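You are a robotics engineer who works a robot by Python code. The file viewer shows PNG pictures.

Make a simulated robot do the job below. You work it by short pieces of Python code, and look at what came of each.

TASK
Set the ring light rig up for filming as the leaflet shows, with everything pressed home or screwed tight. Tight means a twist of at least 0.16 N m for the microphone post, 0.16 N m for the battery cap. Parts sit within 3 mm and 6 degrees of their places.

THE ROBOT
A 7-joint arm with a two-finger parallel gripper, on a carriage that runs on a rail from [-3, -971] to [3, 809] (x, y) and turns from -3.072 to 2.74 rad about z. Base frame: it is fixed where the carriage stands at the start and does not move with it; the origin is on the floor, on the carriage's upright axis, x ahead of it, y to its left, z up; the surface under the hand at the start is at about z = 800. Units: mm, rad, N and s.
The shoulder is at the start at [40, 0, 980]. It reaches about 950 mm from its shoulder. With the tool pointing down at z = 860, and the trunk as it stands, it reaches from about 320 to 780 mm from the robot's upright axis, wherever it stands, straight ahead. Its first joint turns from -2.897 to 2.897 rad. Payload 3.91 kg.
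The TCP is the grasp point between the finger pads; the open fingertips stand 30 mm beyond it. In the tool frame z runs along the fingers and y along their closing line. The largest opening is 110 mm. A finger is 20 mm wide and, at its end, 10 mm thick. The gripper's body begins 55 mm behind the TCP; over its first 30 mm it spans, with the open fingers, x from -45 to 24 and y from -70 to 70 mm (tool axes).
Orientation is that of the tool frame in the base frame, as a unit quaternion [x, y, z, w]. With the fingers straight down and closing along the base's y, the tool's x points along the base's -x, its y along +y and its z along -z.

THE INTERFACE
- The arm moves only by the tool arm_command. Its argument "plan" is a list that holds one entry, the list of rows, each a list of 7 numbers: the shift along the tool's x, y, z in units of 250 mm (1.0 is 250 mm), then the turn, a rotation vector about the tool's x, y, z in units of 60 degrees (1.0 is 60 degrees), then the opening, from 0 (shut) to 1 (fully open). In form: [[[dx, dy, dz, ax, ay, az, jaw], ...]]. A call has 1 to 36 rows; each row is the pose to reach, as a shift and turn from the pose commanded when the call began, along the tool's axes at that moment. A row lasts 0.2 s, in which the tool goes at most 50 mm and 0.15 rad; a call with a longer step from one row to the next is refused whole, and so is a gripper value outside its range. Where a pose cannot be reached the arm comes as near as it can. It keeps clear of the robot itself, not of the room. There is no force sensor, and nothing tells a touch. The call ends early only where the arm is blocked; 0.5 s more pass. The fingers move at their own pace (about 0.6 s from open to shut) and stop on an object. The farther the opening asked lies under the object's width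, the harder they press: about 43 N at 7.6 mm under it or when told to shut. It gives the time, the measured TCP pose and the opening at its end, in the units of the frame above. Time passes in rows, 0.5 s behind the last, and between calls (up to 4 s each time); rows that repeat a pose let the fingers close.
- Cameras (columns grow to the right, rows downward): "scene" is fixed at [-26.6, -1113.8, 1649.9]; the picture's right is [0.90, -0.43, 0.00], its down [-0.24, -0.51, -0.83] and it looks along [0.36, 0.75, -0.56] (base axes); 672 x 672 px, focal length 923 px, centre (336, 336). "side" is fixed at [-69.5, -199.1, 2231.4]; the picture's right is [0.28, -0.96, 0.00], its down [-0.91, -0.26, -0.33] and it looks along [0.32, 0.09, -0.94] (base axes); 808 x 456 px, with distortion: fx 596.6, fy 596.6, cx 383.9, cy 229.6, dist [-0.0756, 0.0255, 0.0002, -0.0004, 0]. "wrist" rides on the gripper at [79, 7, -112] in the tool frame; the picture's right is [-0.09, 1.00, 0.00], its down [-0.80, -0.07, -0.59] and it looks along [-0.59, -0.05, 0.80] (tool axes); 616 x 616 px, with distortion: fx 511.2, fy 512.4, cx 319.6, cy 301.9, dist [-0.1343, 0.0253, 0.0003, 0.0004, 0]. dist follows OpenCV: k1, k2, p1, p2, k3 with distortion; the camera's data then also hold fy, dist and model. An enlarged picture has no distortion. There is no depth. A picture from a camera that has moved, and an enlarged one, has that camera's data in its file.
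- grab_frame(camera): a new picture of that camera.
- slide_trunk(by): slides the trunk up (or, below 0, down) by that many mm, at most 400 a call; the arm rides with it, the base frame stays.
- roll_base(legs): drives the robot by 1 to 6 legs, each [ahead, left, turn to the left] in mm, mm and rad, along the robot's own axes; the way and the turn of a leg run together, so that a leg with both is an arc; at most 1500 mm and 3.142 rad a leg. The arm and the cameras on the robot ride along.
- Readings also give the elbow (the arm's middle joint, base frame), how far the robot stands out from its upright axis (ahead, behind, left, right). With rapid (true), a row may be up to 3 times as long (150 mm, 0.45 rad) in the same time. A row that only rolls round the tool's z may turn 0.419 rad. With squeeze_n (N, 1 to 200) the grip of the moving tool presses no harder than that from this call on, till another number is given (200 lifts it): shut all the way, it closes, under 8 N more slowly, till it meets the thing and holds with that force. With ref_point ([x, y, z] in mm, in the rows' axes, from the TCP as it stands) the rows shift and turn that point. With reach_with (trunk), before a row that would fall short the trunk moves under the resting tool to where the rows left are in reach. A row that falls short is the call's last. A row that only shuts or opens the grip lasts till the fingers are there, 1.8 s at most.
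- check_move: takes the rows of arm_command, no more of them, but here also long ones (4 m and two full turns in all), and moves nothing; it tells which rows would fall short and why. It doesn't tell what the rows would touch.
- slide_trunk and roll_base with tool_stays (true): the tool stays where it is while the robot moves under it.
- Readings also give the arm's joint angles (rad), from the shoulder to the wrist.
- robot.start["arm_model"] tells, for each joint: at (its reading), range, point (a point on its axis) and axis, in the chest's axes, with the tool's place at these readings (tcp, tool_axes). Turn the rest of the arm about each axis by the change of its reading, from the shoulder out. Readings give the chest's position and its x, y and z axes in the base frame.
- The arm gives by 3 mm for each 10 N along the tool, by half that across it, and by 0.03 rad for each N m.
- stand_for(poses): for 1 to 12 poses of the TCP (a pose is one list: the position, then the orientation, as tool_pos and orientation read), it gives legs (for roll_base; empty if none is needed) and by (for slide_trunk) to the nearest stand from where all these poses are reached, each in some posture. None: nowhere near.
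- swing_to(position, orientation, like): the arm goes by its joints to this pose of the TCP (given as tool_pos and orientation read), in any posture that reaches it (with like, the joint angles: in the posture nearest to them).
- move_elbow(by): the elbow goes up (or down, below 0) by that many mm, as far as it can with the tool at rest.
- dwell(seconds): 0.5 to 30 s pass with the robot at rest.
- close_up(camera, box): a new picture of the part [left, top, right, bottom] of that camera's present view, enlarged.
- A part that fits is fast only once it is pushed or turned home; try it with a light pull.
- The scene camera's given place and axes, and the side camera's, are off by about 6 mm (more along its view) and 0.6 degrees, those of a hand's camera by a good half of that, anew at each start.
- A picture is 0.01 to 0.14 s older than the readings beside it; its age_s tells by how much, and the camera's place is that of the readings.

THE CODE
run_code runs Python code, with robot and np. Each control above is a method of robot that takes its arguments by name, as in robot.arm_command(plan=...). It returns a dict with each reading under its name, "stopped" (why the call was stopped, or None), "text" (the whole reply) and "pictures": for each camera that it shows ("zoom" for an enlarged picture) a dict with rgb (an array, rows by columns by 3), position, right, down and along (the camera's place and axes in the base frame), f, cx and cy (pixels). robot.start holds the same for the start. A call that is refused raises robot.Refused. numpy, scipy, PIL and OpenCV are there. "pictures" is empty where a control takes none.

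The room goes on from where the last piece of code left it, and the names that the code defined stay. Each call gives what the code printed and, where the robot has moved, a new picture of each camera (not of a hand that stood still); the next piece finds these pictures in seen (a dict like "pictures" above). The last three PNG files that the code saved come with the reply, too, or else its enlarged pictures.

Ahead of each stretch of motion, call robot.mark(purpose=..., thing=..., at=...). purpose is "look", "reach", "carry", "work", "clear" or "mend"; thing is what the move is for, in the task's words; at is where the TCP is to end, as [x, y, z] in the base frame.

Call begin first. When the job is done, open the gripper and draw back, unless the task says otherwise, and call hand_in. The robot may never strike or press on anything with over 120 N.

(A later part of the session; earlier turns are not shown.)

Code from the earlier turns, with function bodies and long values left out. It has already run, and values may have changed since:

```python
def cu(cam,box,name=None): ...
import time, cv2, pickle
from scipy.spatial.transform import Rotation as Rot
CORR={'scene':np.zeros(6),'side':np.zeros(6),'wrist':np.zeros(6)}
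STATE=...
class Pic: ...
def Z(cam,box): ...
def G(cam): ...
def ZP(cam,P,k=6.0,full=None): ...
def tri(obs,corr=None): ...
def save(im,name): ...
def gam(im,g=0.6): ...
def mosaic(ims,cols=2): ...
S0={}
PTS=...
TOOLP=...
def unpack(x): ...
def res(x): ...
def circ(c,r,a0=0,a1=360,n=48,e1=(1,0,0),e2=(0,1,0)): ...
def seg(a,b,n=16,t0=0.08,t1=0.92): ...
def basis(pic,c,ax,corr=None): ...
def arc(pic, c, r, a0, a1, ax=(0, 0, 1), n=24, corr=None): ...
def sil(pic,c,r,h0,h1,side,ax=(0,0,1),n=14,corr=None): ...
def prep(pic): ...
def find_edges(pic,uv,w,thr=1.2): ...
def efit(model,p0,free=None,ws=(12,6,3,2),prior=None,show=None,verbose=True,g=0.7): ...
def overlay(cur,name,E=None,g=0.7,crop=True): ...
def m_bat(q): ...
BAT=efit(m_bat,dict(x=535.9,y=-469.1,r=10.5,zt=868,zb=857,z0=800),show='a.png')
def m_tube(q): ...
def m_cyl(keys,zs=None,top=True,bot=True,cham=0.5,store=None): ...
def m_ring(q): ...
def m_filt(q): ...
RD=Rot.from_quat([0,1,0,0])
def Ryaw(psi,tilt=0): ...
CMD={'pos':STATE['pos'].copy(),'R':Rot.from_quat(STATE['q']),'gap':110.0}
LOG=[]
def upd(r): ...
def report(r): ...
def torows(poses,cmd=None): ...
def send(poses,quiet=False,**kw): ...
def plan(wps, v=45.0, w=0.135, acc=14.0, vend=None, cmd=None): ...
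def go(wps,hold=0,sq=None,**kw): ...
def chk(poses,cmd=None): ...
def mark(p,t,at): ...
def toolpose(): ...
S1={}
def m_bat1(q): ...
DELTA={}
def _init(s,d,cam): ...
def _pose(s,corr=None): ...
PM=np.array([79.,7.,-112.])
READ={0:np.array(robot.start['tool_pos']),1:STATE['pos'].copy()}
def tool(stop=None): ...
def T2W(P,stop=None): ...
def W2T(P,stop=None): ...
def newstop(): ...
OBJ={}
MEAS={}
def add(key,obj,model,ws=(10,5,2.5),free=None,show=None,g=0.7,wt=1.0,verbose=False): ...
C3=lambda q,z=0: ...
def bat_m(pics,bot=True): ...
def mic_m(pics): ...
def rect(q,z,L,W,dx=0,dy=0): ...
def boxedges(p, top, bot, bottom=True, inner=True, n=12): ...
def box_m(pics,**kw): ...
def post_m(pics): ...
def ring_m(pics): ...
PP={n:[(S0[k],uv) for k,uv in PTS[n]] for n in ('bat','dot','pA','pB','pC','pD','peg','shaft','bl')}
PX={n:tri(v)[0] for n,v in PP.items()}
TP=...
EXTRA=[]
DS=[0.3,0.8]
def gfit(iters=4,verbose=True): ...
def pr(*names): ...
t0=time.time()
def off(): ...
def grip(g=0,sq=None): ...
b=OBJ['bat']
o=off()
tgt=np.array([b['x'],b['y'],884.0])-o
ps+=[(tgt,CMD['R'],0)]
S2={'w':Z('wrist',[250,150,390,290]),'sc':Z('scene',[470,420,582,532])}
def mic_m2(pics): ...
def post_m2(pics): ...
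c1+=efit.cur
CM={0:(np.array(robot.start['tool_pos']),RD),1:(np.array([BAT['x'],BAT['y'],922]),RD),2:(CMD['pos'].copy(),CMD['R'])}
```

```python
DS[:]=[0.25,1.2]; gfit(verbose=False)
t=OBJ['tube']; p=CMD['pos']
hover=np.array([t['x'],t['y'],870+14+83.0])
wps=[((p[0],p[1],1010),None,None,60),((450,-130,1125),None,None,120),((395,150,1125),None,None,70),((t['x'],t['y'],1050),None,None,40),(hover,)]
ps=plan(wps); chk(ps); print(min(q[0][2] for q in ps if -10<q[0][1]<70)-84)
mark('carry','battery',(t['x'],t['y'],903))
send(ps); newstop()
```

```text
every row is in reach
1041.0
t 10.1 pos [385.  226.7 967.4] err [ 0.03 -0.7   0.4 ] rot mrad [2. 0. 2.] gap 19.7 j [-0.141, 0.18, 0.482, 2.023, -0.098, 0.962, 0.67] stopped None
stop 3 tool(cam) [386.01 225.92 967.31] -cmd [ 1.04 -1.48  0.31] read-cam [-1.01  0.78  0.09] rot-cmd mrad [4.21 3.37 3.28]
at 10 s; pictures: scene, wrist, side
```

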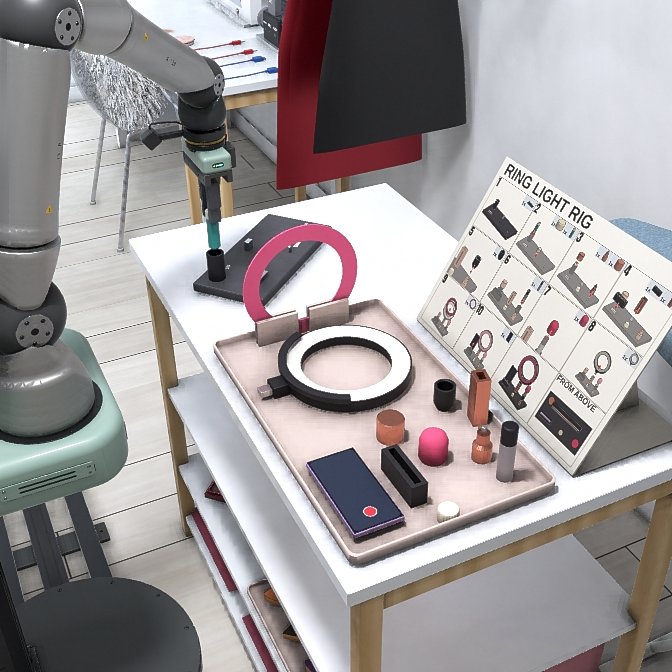

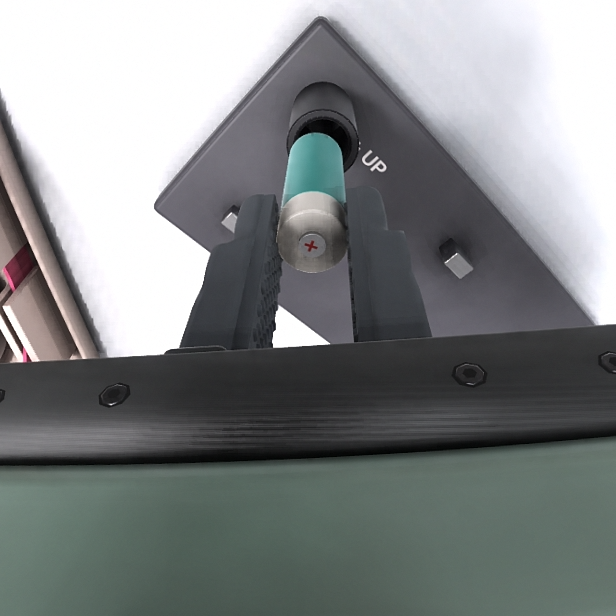

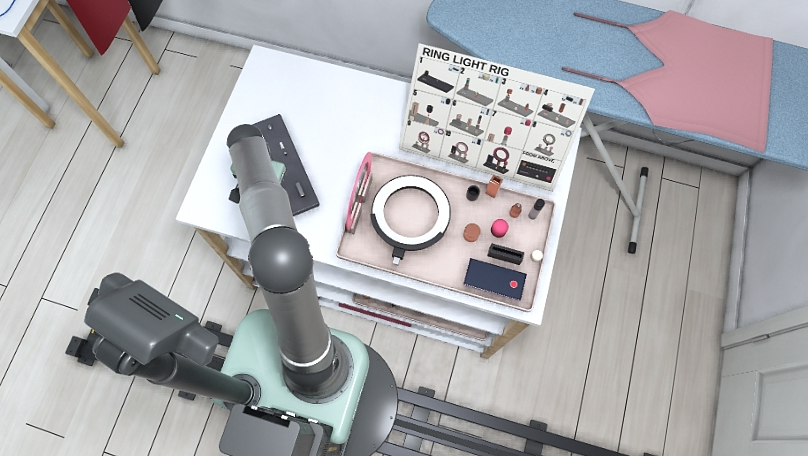

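```python
S3={'w':Z('wrist',[255,70,395,210]),'sc':Z('scene',[160,190,272,302]),'wp':Z('wrist',[400,205,510,315]),'wc':Z('wrist',[140,0,440,300]),'wb':Z('wrist',[245,125,395,275]),'we':Z('wrist',[316,50,616,350])}
save(mosaic([gam(S3['w'].rgb),S3['sc'],S3['wp']],3),'a.png'); save(mosaic([gam(S3['wc'].rgb),S3['we']],2),'b.png')
```

```text
at 10 s; pictures: b.png
```

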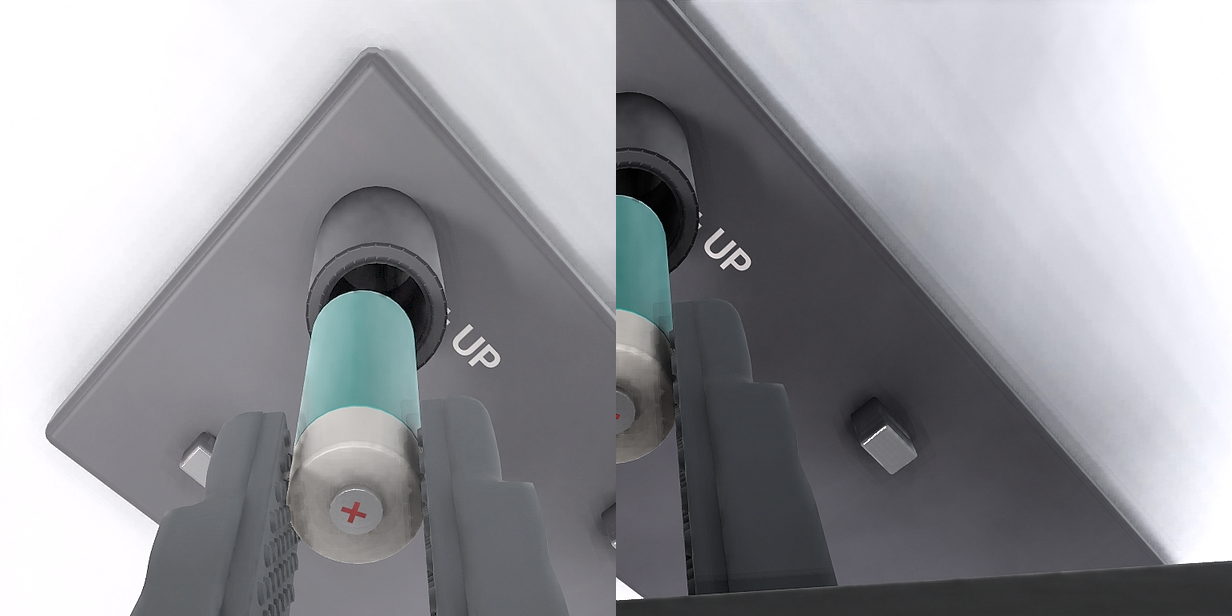

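```python
def tube_w(pics,full=False):
    def m(q):
        o=[]
        for p in pics:
            o+=[(p,sil(p,C3(q),q['r'],825,865,s)) for s in (-1,1)]+[(p,arc(p,C3(q,q['z0']),q['r'],-70,70)),(p,arc(p,C3(q,q['zt']-1.2),q['rb'],-60,60))][:1]
            o+=[(p,arc(p,C3(q,q['zt']),q['rc'],-70,70))]
        return o
    return m
OBJ['tube']['rc']=12.3; OBJ['tube']['rb']=11
add('tube3','tube',tube_w([S3['w']]),free=['x','y','zt','rc'],ws=(20,10,4,2.5),verbose=True); c1=efit.cur
def held_ax(q): 
    ax=np.array([q.get('tx',0)*1e-3,q.get('ty',0)*1e-3,1.]); return ax/np.linalg.norm(ax)
def batH(pw,ps):
    def m(q):
        B=OBJ['bat']; ax=held_ax(q); c=np.array([q['x'],q['y'],q['z']]); o=[]
        for p in pw: o+=[(p,sil(p,c,B['r'],4,45,s,ax)) for s in (-1,1)]+[(p,arc(p,c+ax*(B['zb']-B['z0']),B['r'],-70,70,ax)),(p,arc(p,c+ax*(B['zt']-B['z0']),B['rt'],110,250,ax)),(p,arc(p,c,B['r']-0.2,-70,70,ax))]
        for p in ps: o+=[(p,sil(p,c,B['r'],4,42,s,ax)) for s in (-1,1)]+[(p,arc(p,c,B['r']-0.2,-70,70,ax))]
        return o
    return m
c=T2W(W2T(C3(OBJ['bat2'],OBJ['bat2']['z0']),2),3); print(c)
OBJ['batH']=dict(x=c[0],y=c[1],z=c[2],tx=0,ty=0)
add('batH3w','batH',batH([S3['wb']],[]),free=['x','y','z'],verbose=True); c1+=efit.cur
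add('batH3s','batH',batH([],[S3['sc']]),free=['x','z'],ws=(16,8,4,2.5),verbose=True); c1+=efit.cur
overlay(c1,'a.png',g=0.5)
save(mosaic([gam(S3['w'].rgb,0.5),gam(S3['wp'].rgb)],2),'b.png')
```

```text
x=385.57(±0.04) y=229.40(±0.03) zt=869.46(±0.33) rc=10.99(±0.07) | n 80 med 0.38
[385.47 226.2  884.61]
x=385.29(±0.09) y=226.25(±0.03) z=884.97(±0.18) | n 96 med 0.81
x=385.45(±0.06) z=883.44(±0.13) | n 54 med 0.24
at 10 s; pictures: a.png, b.png
```

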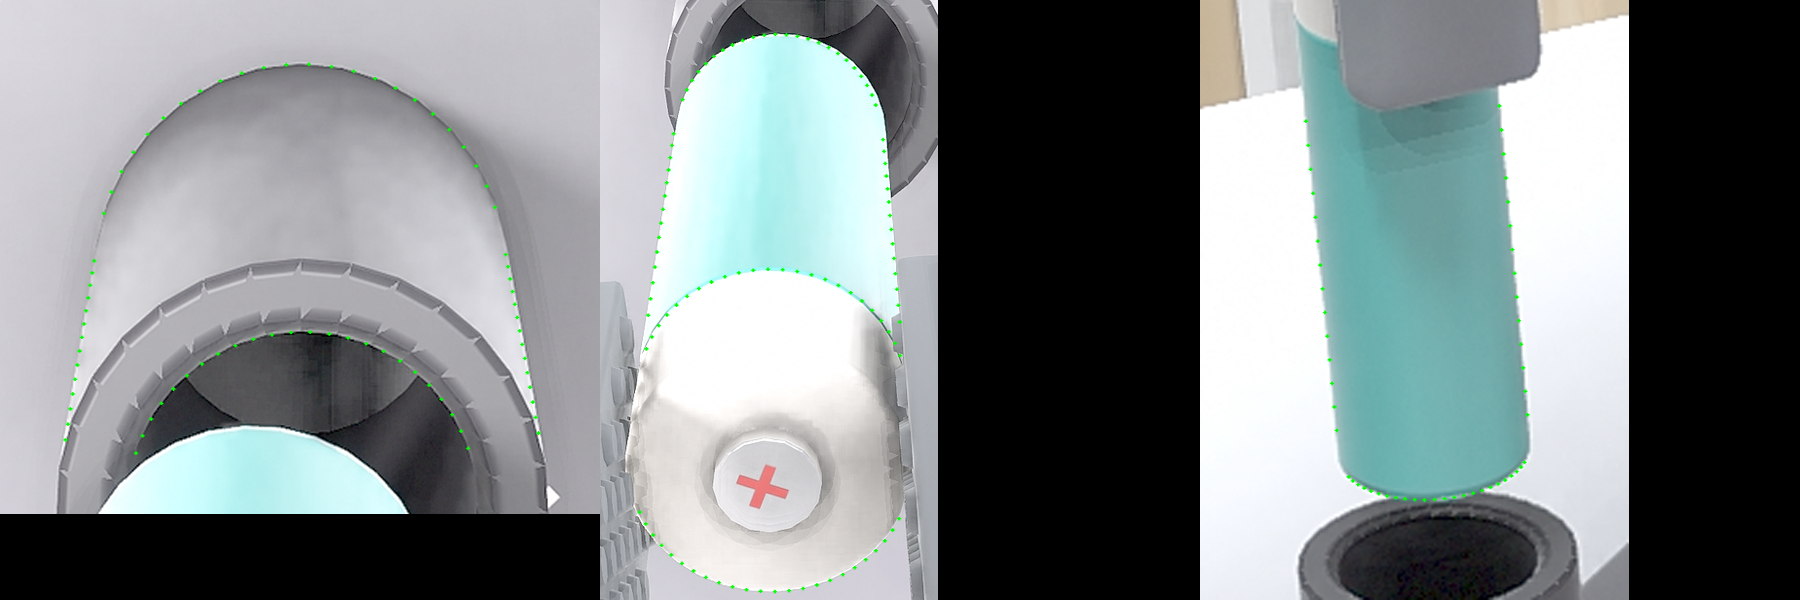

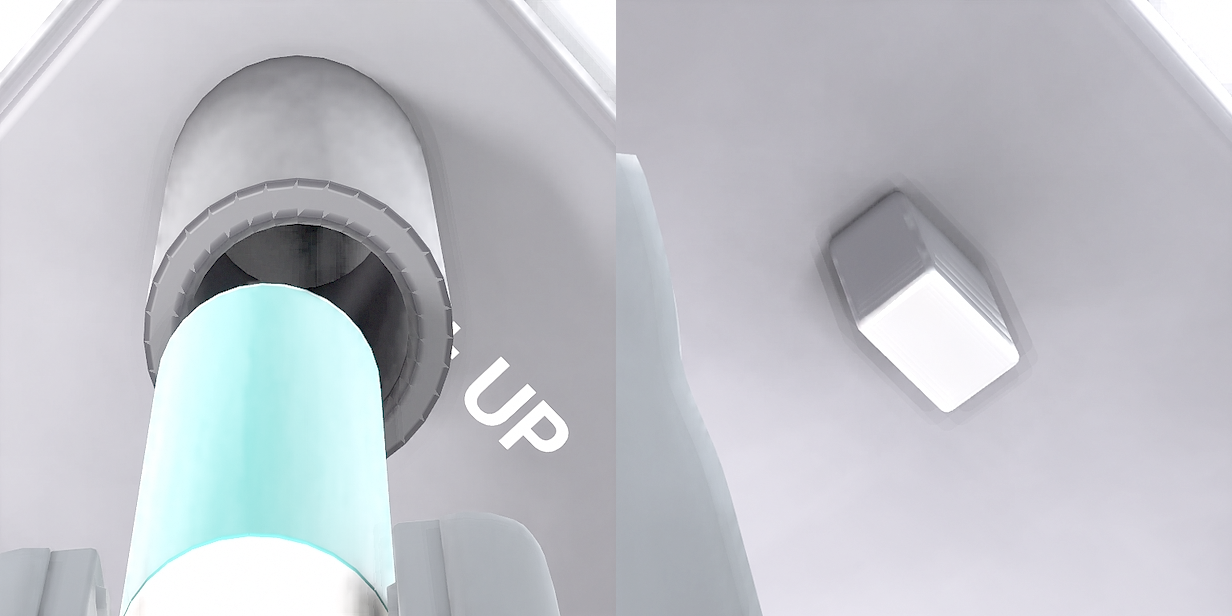

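```python
def tube_w(pics):
    return lambda q:[c for p in pics for c in [(p,sil(p,C3(q),q['r'],825,865,s)) for s in (-1,1)]+[(p,arc(p,C3(q,q['z0']),q['r'],-70,70)),(p,arc(p,C3(q,q['zt']-1.2),q['rb'],-60,60)),(p,arc(p,C3(q,q['zt']-0.6),q['r'],-100,100))]]
OBJ['tube'].pop('rc')
add('tube3','tube',tube_w([S3['w']]),free=['x','y','zt','rb'],ws=(20,10,4,2.5),verbose=True); c1=efit.cur
PP['peg']+=[(S3['wp'],(322,340))]
gfit(verbose=False)
OBJ['peg']=dict(x=PX['peg'][0],y=PX['peg'][1],yaw=39.7,L=15,W=9,zt=838.3,z0=820)
add('peg0','peg',box_m([S0['sc_base1'],S0['sd_base2'],S3['wp']]),ws=(6,4,2.5),verbose=True,wt=0.6); c1+=efit.cur
overlay(c1,'a.png')
print(S0['sd_base1'].onz(np.array([[514,142.],[535,135],[567,210],[546,218]]),830))
print(S0['sd_base2'].onz(np.array([[162,148.],[453,36]]),818),S0['sd_base1'].onz(np.array([[356,382.],[657,258]]),818))
```

```text
x=385.56(±0.04) y=229.40(±0.03) zt=870.29(±0.19) rb=10.89(±0.04) | n 104 med 0.42
x=472.54(±0.05) y=299.16(±0.03) yaw=40.50(±0.25) L=15.90(±0.05) W=9.62(±0.04) zt=837.38(±0.07) z0=820.21(±0.09) | n 288 med 0.32
[[461.83 199.84 830.  ]
 [467.5  192.24 830.  ]
 [438.23 167.56 830.  ]
 [432.18 174.96 830.  ]]
[[558.84 418.07 818.  ]
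 [650.11 311.77 818.  ]] [[342.51 230.72 818.  ]
 [432.38 126.33 818.  ]]
at 10 s; pictures: a.png
```

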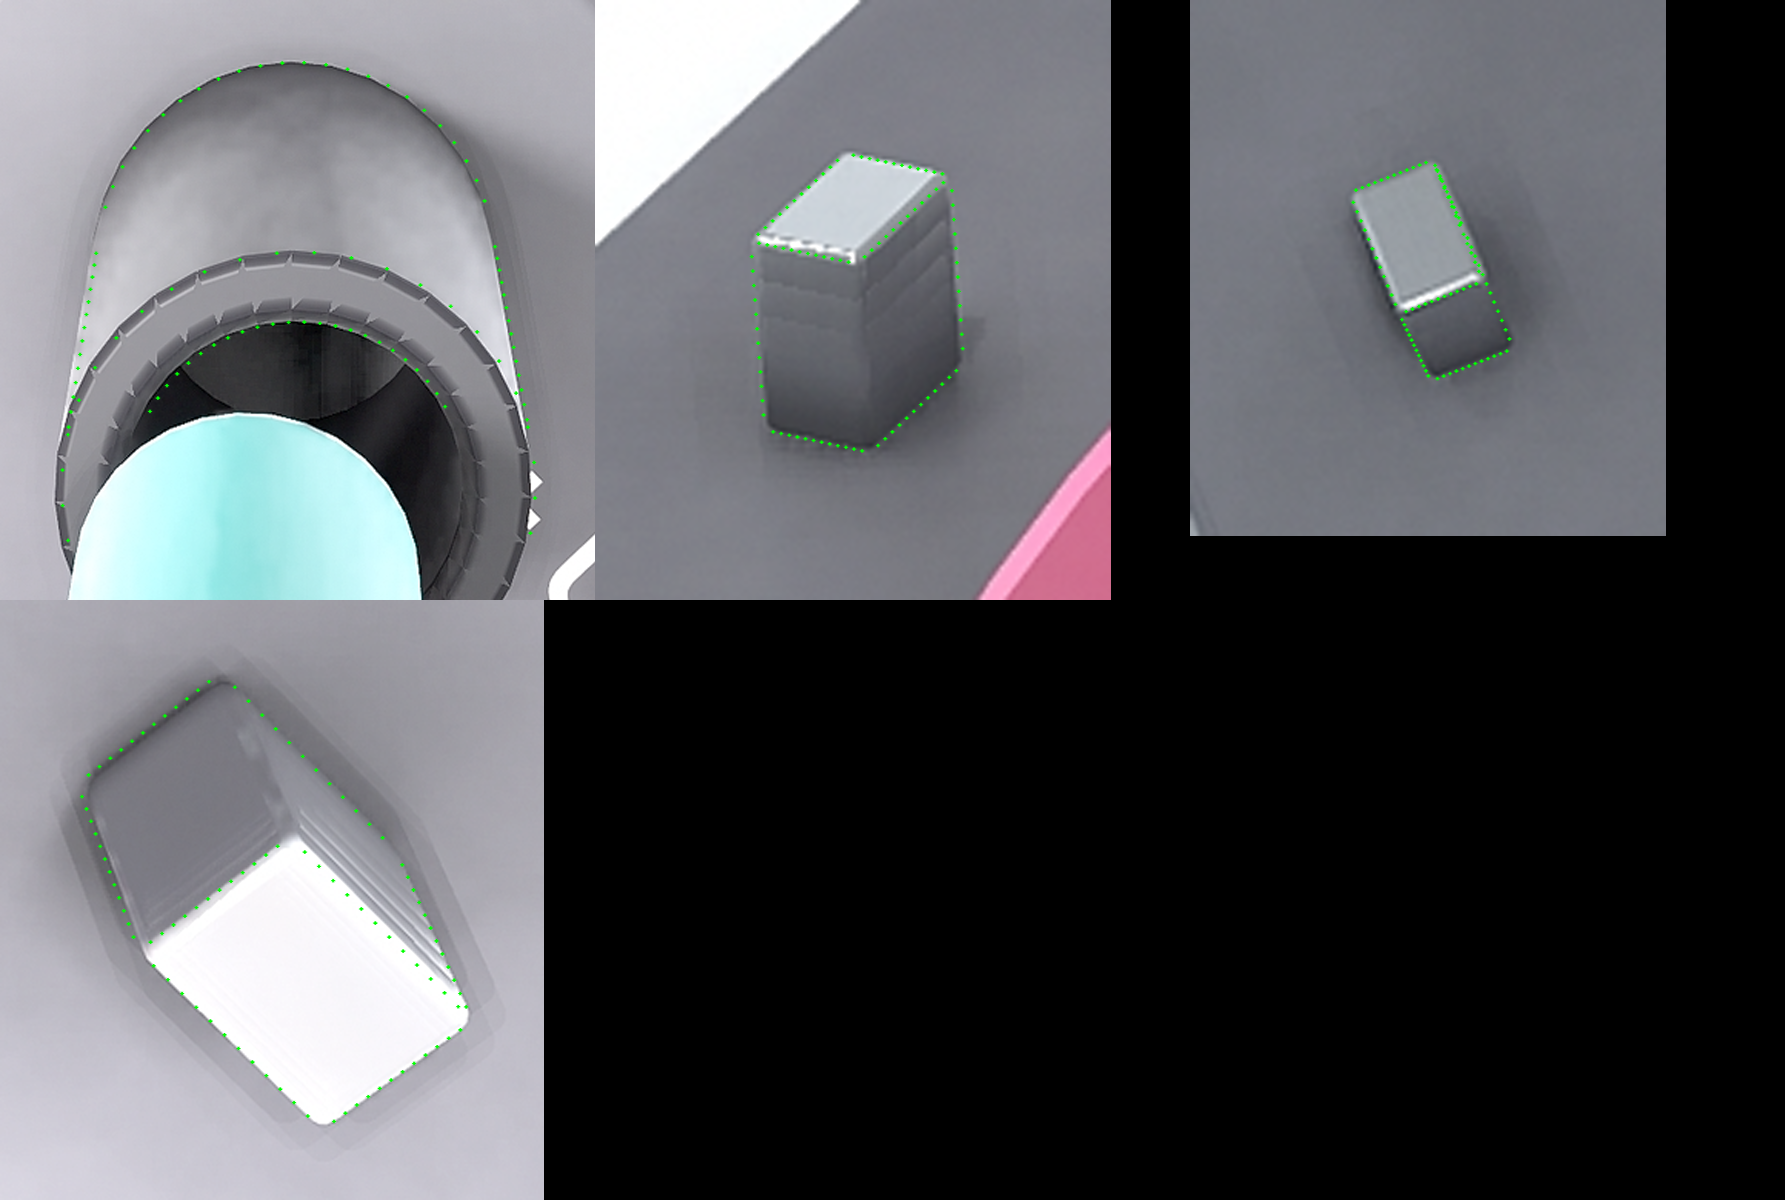

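```python
OBJ['plate']=dict(x=496.2,y=271.7,yaw=40.6,L=286,W=139,zt=819,z0=803)
def plate_m(pics): return lambda q:[c for p in pics for c in boxedges(p,rect(q,q['zt'],q['L'],q['W']),rect(q,q['z0'],q['L'],q['W']),bottom=False,inner=False,n=24) if abs(c[1][0,2]-c[1][-1,2])<1]
add('plate0','plate',plate_m([S0['sc_base1'],S0['sc_base2'],S0['sd_base1'],S0['sd_base2'],S3['wc'],S3['we']]),free=['x','y','yaw','L','W','zt'],ws=(8,4,2.5),verbose=True,show='a.png',wt=0.5)
gfit(); pr('tube','batH','peg','plate','bat'); print(PX['shaft'])
for s_ in (2,3): print(tool(s_)[0], Rot.from_matrix(tool(s_)[1]@RD.as_matrix().T).as_rotvec()*1e3)
```

```text
x=496.19(±0.82) y=272.97(±0.71) yaw=40.40(±0.06) L=286.24(±2.06) W=138.99(±0.15) zt=818.43(±0.21) | n 158 med 0.45
scene [ 3.63  2.46 -5.94 -7.36 -2.1  10.5 ] [1.09 1.21 1.03 0.87 0.79 0.74]
side [-0.95  3.56  5.65  2.43 -4.87 -3.57] [2.22 2.15 0.95 1.43 1.4  0.61]
wrist [ 3.    4.74  1.64 -1.28 -4.42 -0.93] [0.37 0.37 0.46 1.07 1.01 0.9 ]
PM [  78.97    7.01 -112.  ] step 0.688
{0: array([ 0.08,  0.15,  0.29,  0.68, -1.3 ,  1.05]), 1: array([ 0.06,  0.1 , -0.21,  0.52, -0.1 , -0.2 ]), 2: array([-0.11, -0.11,  0.02, -0.73,  1.46, -0.17]), 3: array([-0.03, -0.14, -0.09, -0.71,  0.04, -1.03])}
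{'batsc_p1': 0.36, 'batsd_p1': 0.34, 'batwb': 0.19, 'mic0': 0.3, 'post0': 0.34, 'mic1': 0.24, 'post1': 0.27, 'hold0': 0.23, 'col0': 0.3, 'cap0': 0.24, 'cup0': 0.52, 'tube0': 0.26, 'ring0': 0.18, 'mic2': 0.21, 'post2': 0.25, 'bat2': 0.23, 'bat2s': 0.39, 'tube3': 0.23, 'batH3w': 0.2, 'batH3s': 0.24, 'peg0': 0.2, 'plate0': 0.13, 'pt bat': 0.51, 'pt dot': 0.13, 'pt pA': 0.49, 'pt pB': 0.88, 'pt pC': 0.33, 'pt pD': 0.37, 'pt peg': 0.74, 'pt shaft': 0.06, 'pt bl': 1.32}
tube x=385.64 y=229.04 r=15.37 ri=11.14 zt=869.57 z0=819.68 rb=10.87
batH x=385.45 y=226.00 z=884.10 tx=2.51 ty=-2.52
peg x=472.55 y=299.07 yaw=40.56 L=15.76 W=9.64 zt=837.35 z0=820.13
plate x=495.38 y=272.39 yaw=40.45 L=288.54 W=139.07 zt=818.11 z0=803.00
bat x=536.15 y=-470.35 r=10.45 rt=10.27 zt=867.68 zb=855.03 z0=799.59
[536.19 254.88 831.05]
[ 536.69 -470.17  882.72] [2.24 3.48 3.76]
[385.97 225.62 967.21] [3.5  3.41 2.25]
at 10 s; pictures: a.png
```

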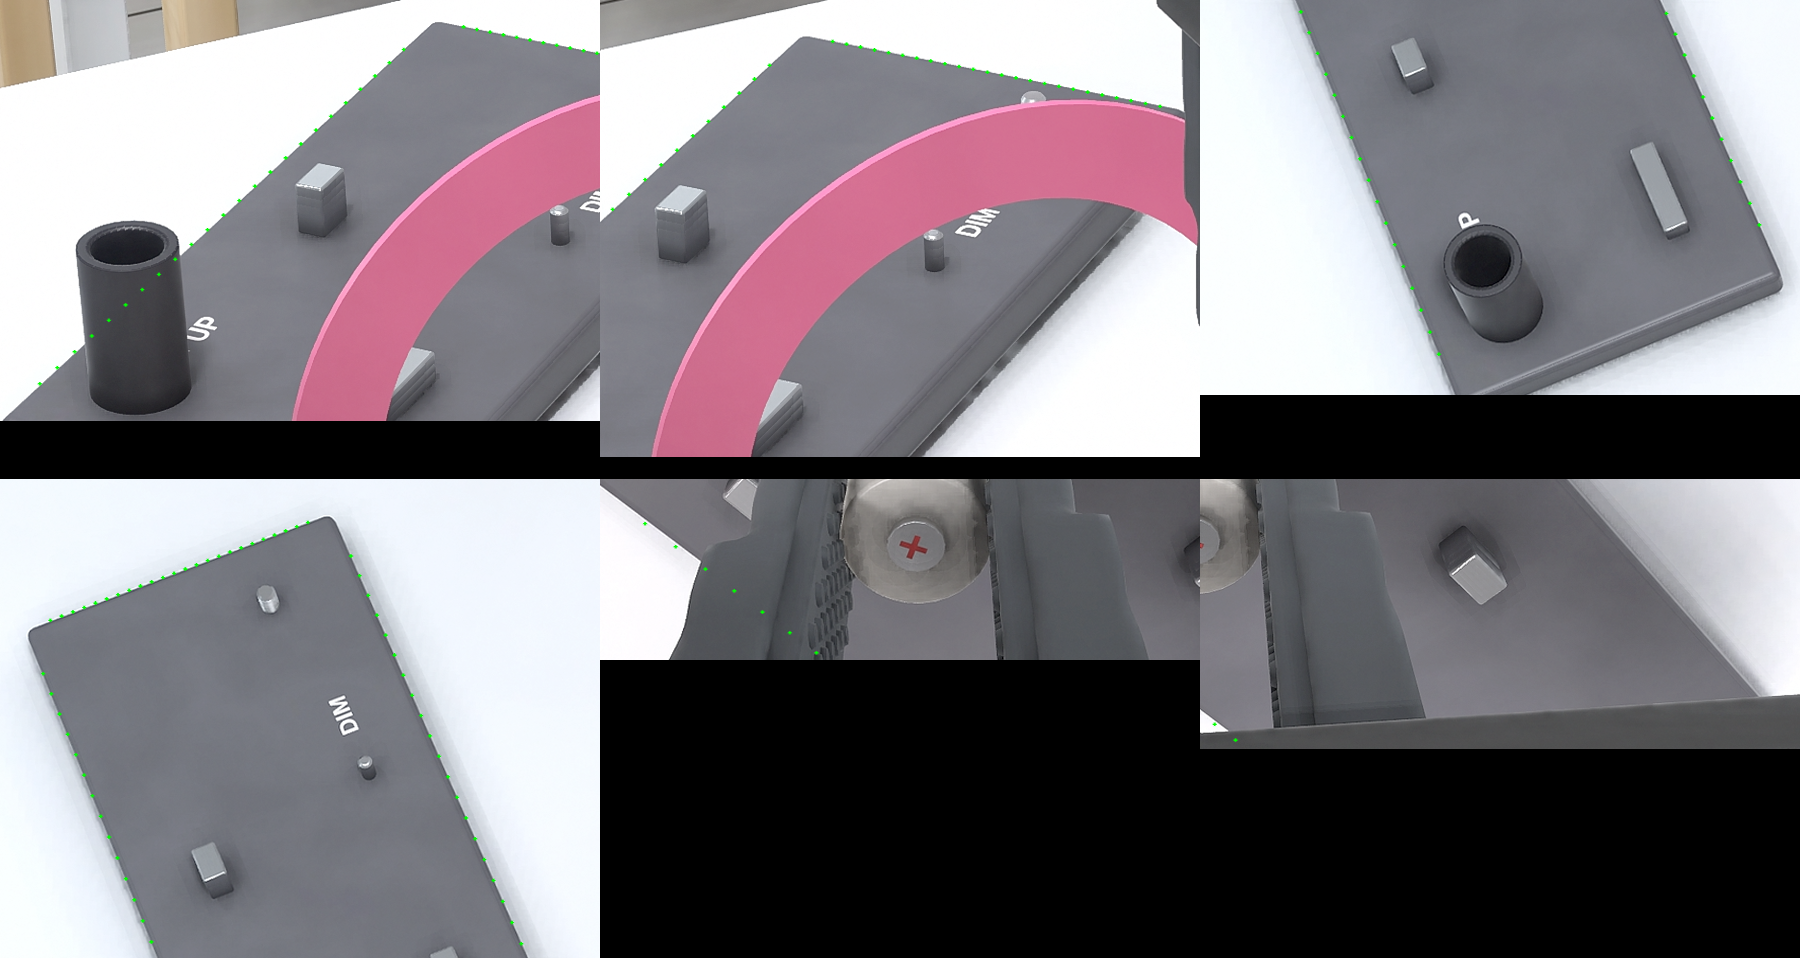

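```python
HB=W2T([OBJ['batH'][k] for k in 'xyz'],3); print(HB)
d=np.array([OBJ['tube']['x']-OBJ['batH']['x'],OBJ['tube']['y']-OBJ['batH']['y'],-11.5])
go([(CMD['pos']+d,)],v=8); newstop()
S4={'w':Z('wrist',[255,70,395,210]),'sc':Z('scene',[160,190,272,302])}
print(T2W(HB))
add('tube4','tube',tube_w([S4['w']]),free=['x','y'],ws=(10,4,2.5),verbose=True); c1=efit.cur
c=T2W(HB); q=efit(batH([S4['w']],[S4['sc']]),dict(x=c[0],y=c[1],z=c[2],tx=2,ty=-2),free=['x','y','z'],ws=(6,3,2)); overlay(c1+efit.cur,'a.png')
```

```text
[ 0.23  0.08 83.12]
3 rows
t 10.9 pos [386.2 229.8 954.9] err [ 1.05 -0.65 -0.6 ] rot mrad [2. 0. 2.] gap 19.7 j [-0.15, 0.199, 0.48, 2.037, -0.11, 0.93, 0.688] stopped None
stop 4 tool(cam) [385.68 228.62 955.26] -cmd [ 0.53 -1.83 -0.24] read-cam [ 0.52  1.18 -0.36] rot-cmd mrad [3.71 2.68 2.66]
[385.23 229.01 872.15]
x=385.75(±0.02) y=229.99(±0.02) | n 102 med 0.49
x=385.11(±0.05) y=228.99(±0.03) z=872.56(±0.12) | n 121 med 0.77
at 11 s; pictures: scene, wrist, side, a.png
```

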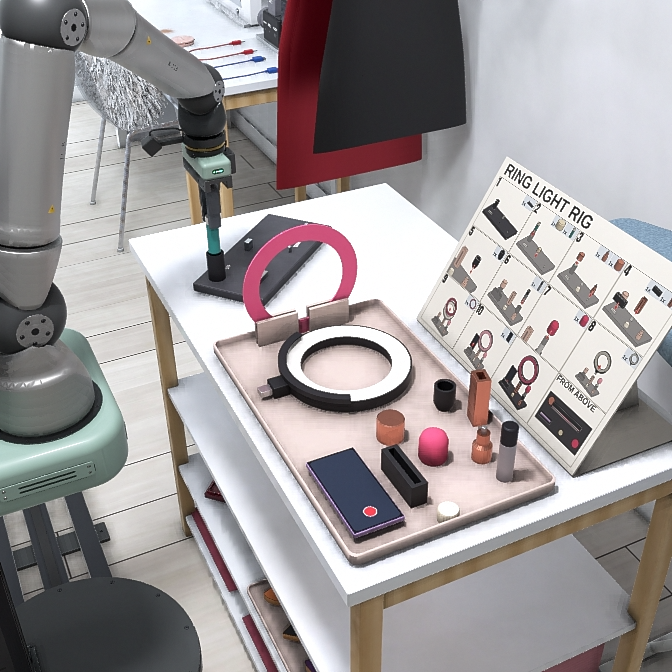

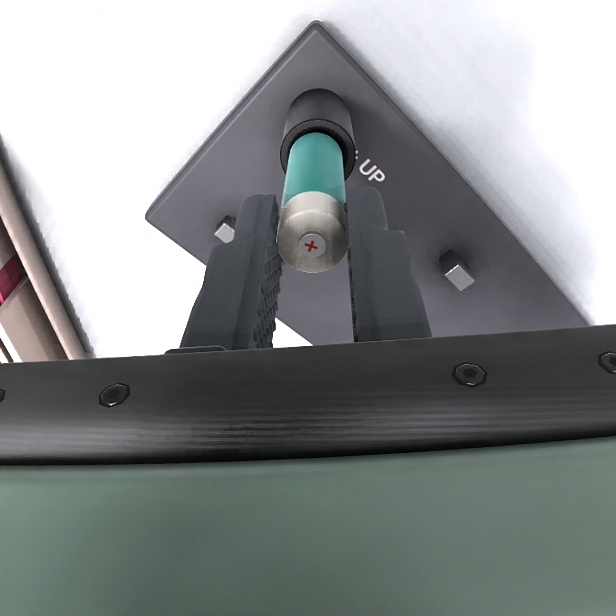

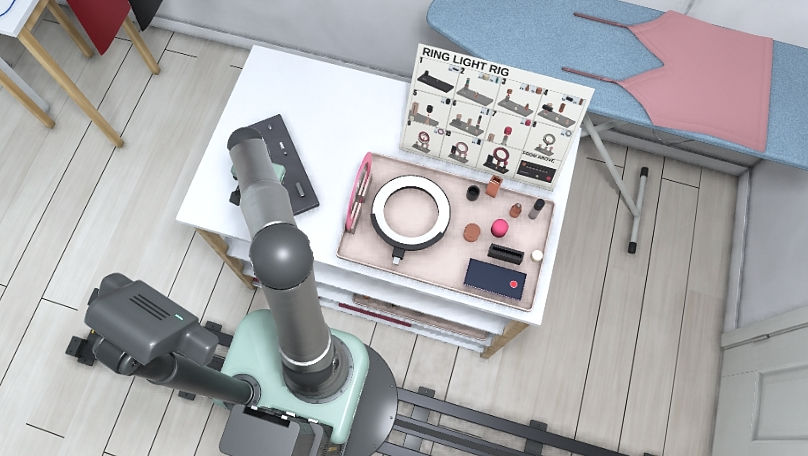

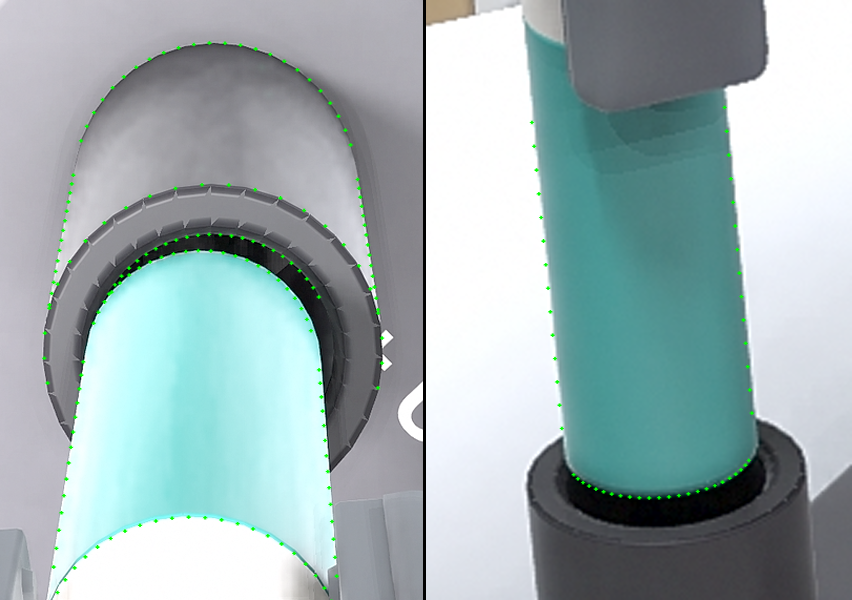

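```python
DS[:]=[0.45,1.5]
p=CMD['pos']+[0.3,1.0,0]
mark('work','battery',(p[0],p[1],903))
ps=[(p+[0,0,-1],CMD['R'],0)]
c2=dict(CMD); c2['pos']=p+[0,0,-1]
ps+=plan([(p+[0,0,-57.0],)],v=10,acc=3,cmd=c2)
send(ps); newstop()
S5={'w':Z('wrist',[235,90,405,260]),'sc':Z('scene',[160,190,272,302])}
save(mosaic([gam(S5['w'].rgb),S5['sc']]),'a.png')
```

```text
t 13.3 pos [388.  231.6 903.9] err [2.55 0.15 5.4 ] rot mrad [-4.  2.  2.] gap 19.7 j [-0.155, 0.3, 0.496, 2.093, -0.199, 0.798, 0.771] stopped None
stop 5 tool(cam) [384.84 230.25 902.83] -cmd [-0.61 -1.19  4.33] read-cam [3.16 1.35 1.07] rot-cmd mrad [-1.43  2.19  2.81]
at 13 s; pictures: scene, wrist, side, a.png
```

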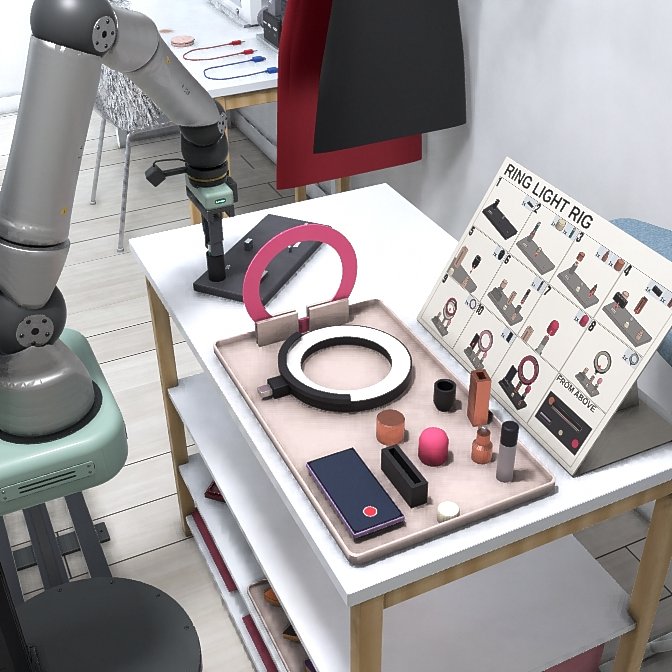

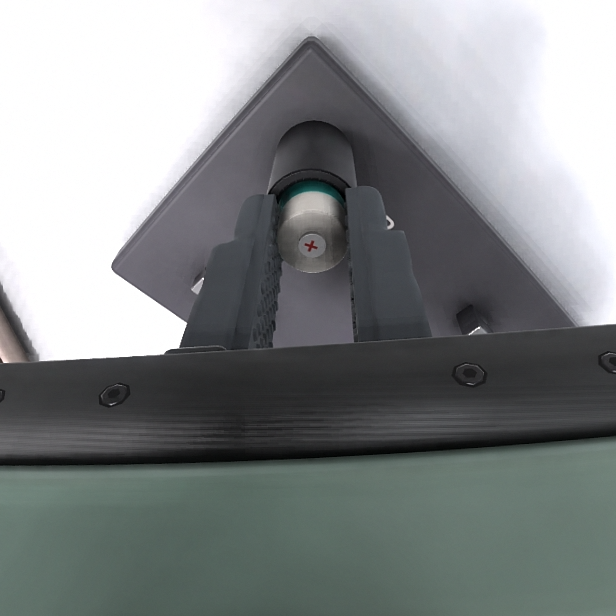

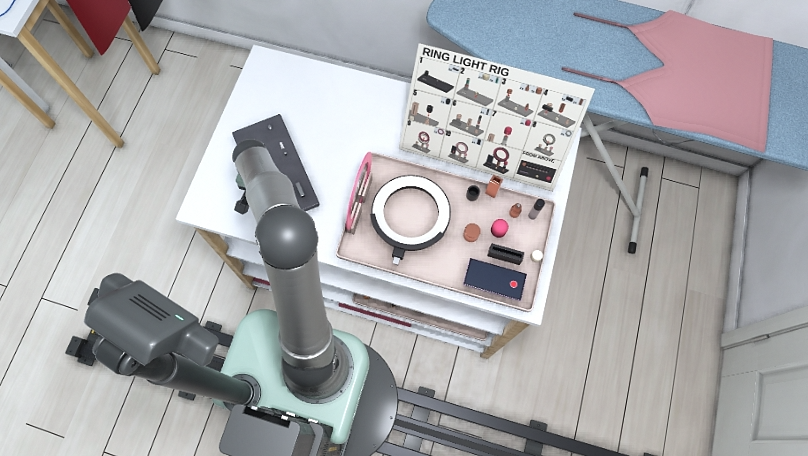

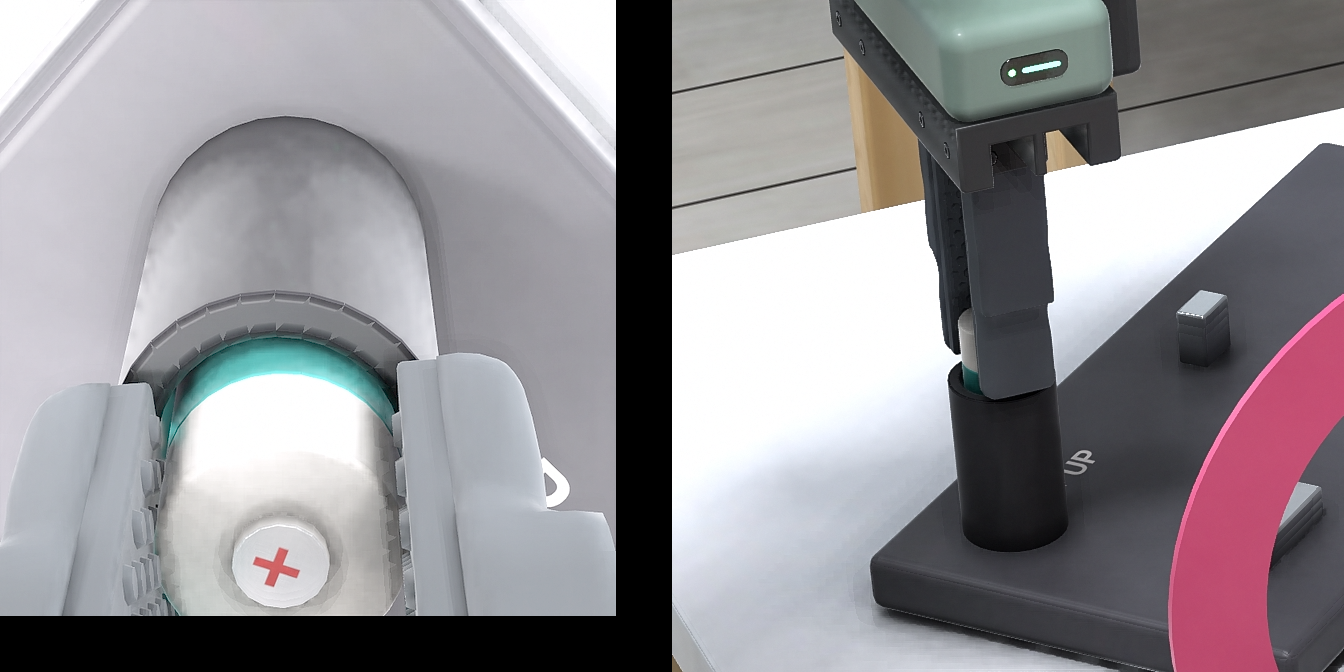

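```python
p=CMD['pos'].copy(); R=CMD['R']
send([(p+[0,0,-3.5],R,0),(p+[0,0,-3.5],R,0),(p+[0,0,2],R,0),(p+[0,0,4],R,0)])
send([(p+[0,0,5.5],R,0),(p+[0,0,7.5],R,0)],squeeze_n=2.5); newstop()
S6={'w':Z('wrist',[235,90,405,260]),'sc':Z('scene',[160,190,272,302])}
save(mosaic([gam(S6['w'].rgb),S6['sc']]),'a.png')
```

```text
t 14.4 pos [388.  231.3 904. ] err [ 2.55 -0.15  1.5 ] rot mrad [0. 0. 2.] gap 19.7 j [-0.152, 0.295, 0.497, 2.096, -0.194, 0.796, 0.764] stopped None
t 15.1 pos [386.9 230.6 906.7] err [ 1.45 -0.85  0.7 ] rot mrad [-2. -2.  2.] gap 20.5 j [-0.152, 0.288, 0.497, 2.094, -0.192, 0.801, 0.764] stopped None
stop 6 tool(cam) [385.48 228.68 905.93] -cmd [ 0.03 -2.76 -0.07] read-cam [1.42 1.92 0.77] rot-cmd mrad [-0.73  0.94  2.2 ]
at 15 s; pictures: scene, wrist, side, a.png
```

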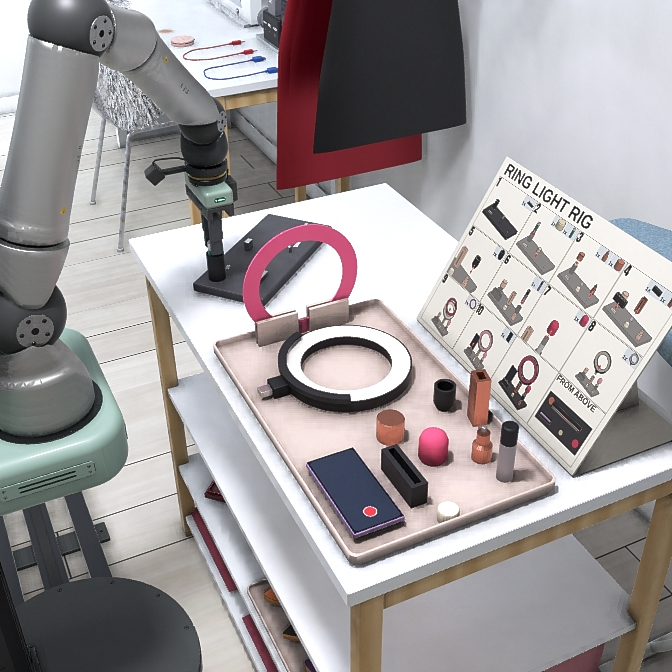

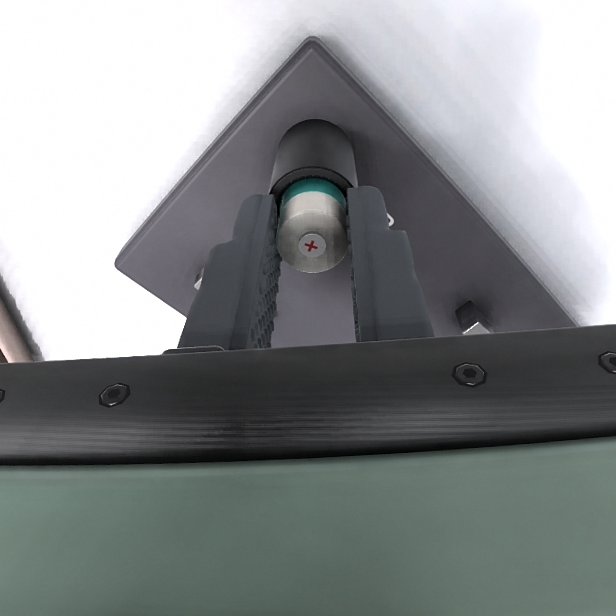

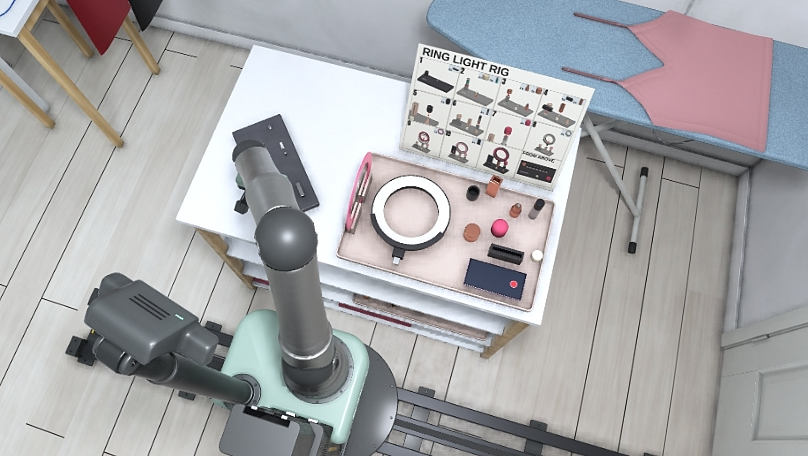

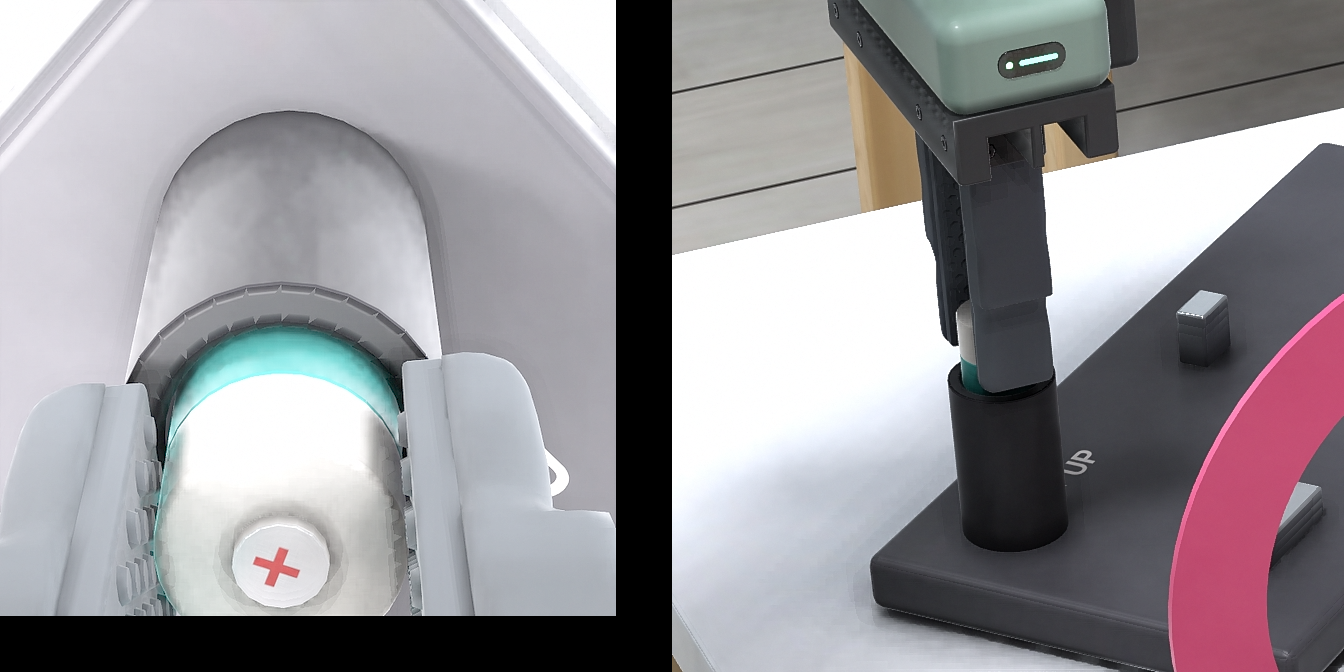

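```python
OBJ['knob']=efit(m_cyl(['sc_p3','sd_p2','w1'],cham=1),dict(OBJ['knob'],y=-435),ws=(8,4,2))
k=OBJ['knob']; p=CMD['pos'].copy(); R=CMD['R']
mark('work','battery',p+[0,0,-4])
send([(p+[0,0,-2.5],R,0),(p+[0,0,-4.5],R,0)],quiet=True)
p=CMD['pos'].copy()
mark('clear','battery',(p[0],p[1],960))
ps=[(p,R,34)]; c2=dict(CMD,gap=34)
send(ps,quiet=True,squeeze_n=200)
wps=[((p[0],p[1],1000),None,40,50),((400,120,1075),Ryaw(-15),None,70),((440,-150,1075),Ryaw(-55),None,120),((k['x'],k['y'],980),Ryaw(-90),46,70),((k['x'],k['y'],872),)]
ps=plan(wps); chk(ps); print(len(ps),min(q[0][2] for q in ps if -40<q[0][1]<90)-30)
mark('reach','dimmer knob',(k['x'],k['y'],836))
send(ps); newstop()
```

```text
x=452.16(±0.05) y=-434.83(±0.06) r=14.03(±0.05) zt=820.83(±0.15) z0=803.58(±0.17) | n 168 med 0.35
every row is in reach
24 1044.8443819326833
t 21.6 pos [ 453.1 -433.9  872.6] err [0.94 0.93 0.6 ] rot mrad [ 1.41 -7.07 -2.83] gap 45.7 j [0.712, 0.717, -0.155, 1.44, 0.127, 0.993, 0.675] stopped None
stop 7 tool(cam) [ 453.05 -434.6   871.33] -cmd [ 0.89  0.23 -0.67] read-cam [0.05 0.7  1.27] rot-cmd mrad [ 4.06 -6.37 -2.02]
at 22 s; pictures: scene, wrist, side
```

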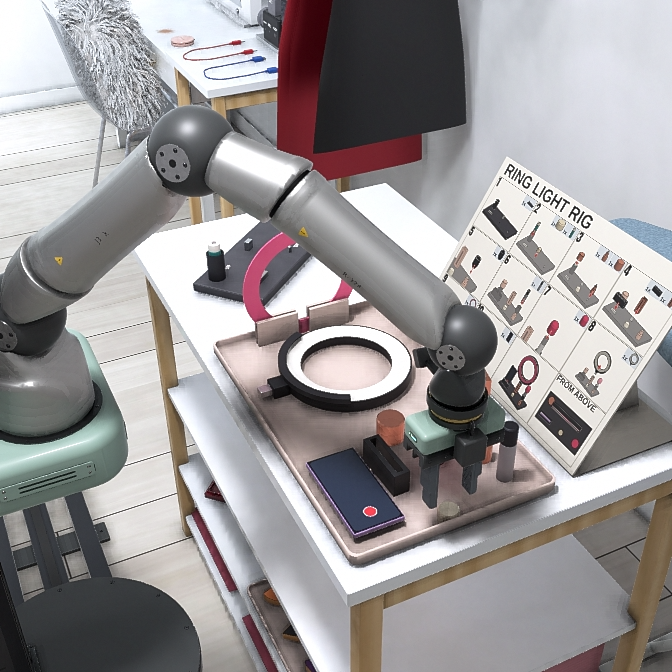

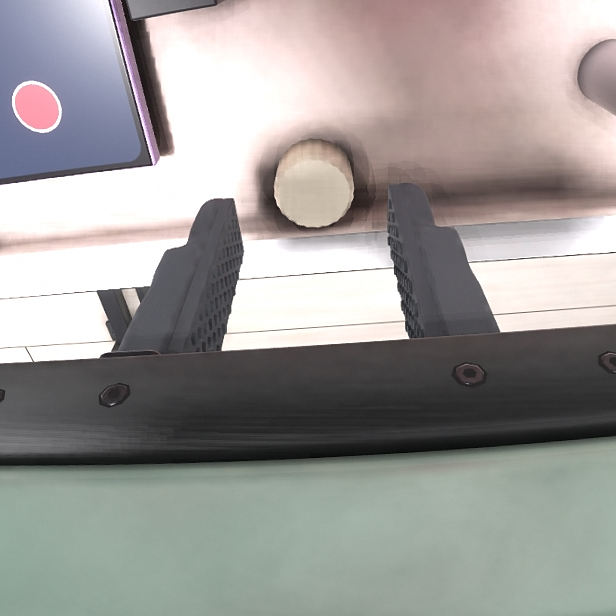

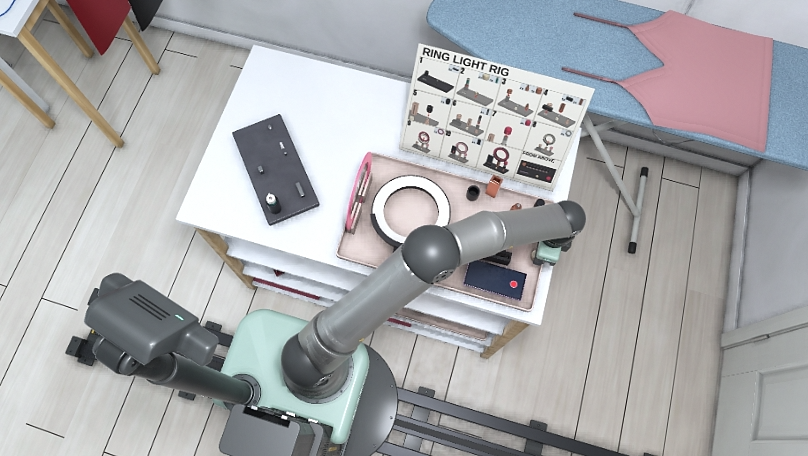

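```python
S7={'sc':Z('scene',[365,400,477,527]),'sc2':Z('scene',[330,400,470,540]),'w':Z('wrist',[255,125,375,245]),'w2':Z('wrist',[0,0,230,230]),'sd':Z('side',[440,230,575,306])}
save(mosaic([S0['sc_p3'],S7['sc']]),'a.png'); save(mosaic([S7['sc2'],S7['w2']]),'b.png'); save(mosaic([S0['sd_p2'],S7['sd']]),'c.png')
for l in LOG[-3:]: print(l)
```

```text
{'stopped': None, 't': 15.7, 'tool_pos': [386.2, 231.3, 903.0], 'orientation': [-0.002, 1.0, -0.001, 0.001], 'finger_gap': 20.5, 'joint angles': [-0.154, 0.297, 0.496, 2.096, -0.195, 0.794, 0.766], 'elbow': [176.9, 38.5, 1332.9], "joints allow a turn about the tool's z of": [2.443, -4.538], 'trunk travel left (down, up)': [-425.0, 165.0], 'robot x, y, heading': [-2.1, -0.8, -0.001], 'stands out': [446.0, 209.0, 1019.0, 1182.0], 'chest position': [-1.1, 0.1, 980.3], 'chest axes': [[1.0, 0.0, 0.0002], [0.0, 1.0, 0.0001], [-0.0002, -0.0001, 1.0]]}
{'stopped': None, 't': 16.3, 'tool_pos': [385.6, 229.7, 901.8], 'orientation': [-0.002, 1.0, -0.001, 0.0], 'finger_gap': 33.5, 'joint angles': [-0.155, 0.298, 0.494, 2.096, -0.197, 0.792, 0.768], 'elbow': [181.9, 38.3, 1336.0], "joints allow a turn about the tool's z of": [2.443, -4.538], 'trunk travel left (down, up)': [-425.0, 165.0], 'robot x, y, heading': [-2.1, -0.8, -0.001], 'stands out': [446.0, 209.0, 1019.0, 1182.0], 'chest position': [-1.0, 0.2, 980.2], 'chest axes': [[1.0, 0.0, 0.0], [0.0, 1.0, 0.0], [0.0, 0.0, 1.0]]}
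{'stopped': None, 't': 21.6, 'tool_pos': [453.1, -433.9, 872.6], 'orientation': [0.708, 0.706, 0.003, 0.002], 'finger_gap': 45.7, 'joint angles': [0.712, 0.717, -0.155, 1.44, 0.127, 0.993, 0.675], 'elbow': [247.6, -184.2, 1242.9], "joints allow a turn about the tool's z of": [2.793, -4.363], 'trunk travel left (down, up)': [-425.0, 165.0], 'robot x, y, heading': [-2.1, -0.8, -0.001], 'stands out': [508.0, 209.0, 1019.0, 1182.0], 'chest position': [-0.1, -0.1, 980.7], 'chest axes': [[1.0, 0.0, 0.0], [0.0, 1.0, 0.0], [0.0, 0.0, 1.0]]}
at 22 s; pictures: a.png, b.png, c.png
```

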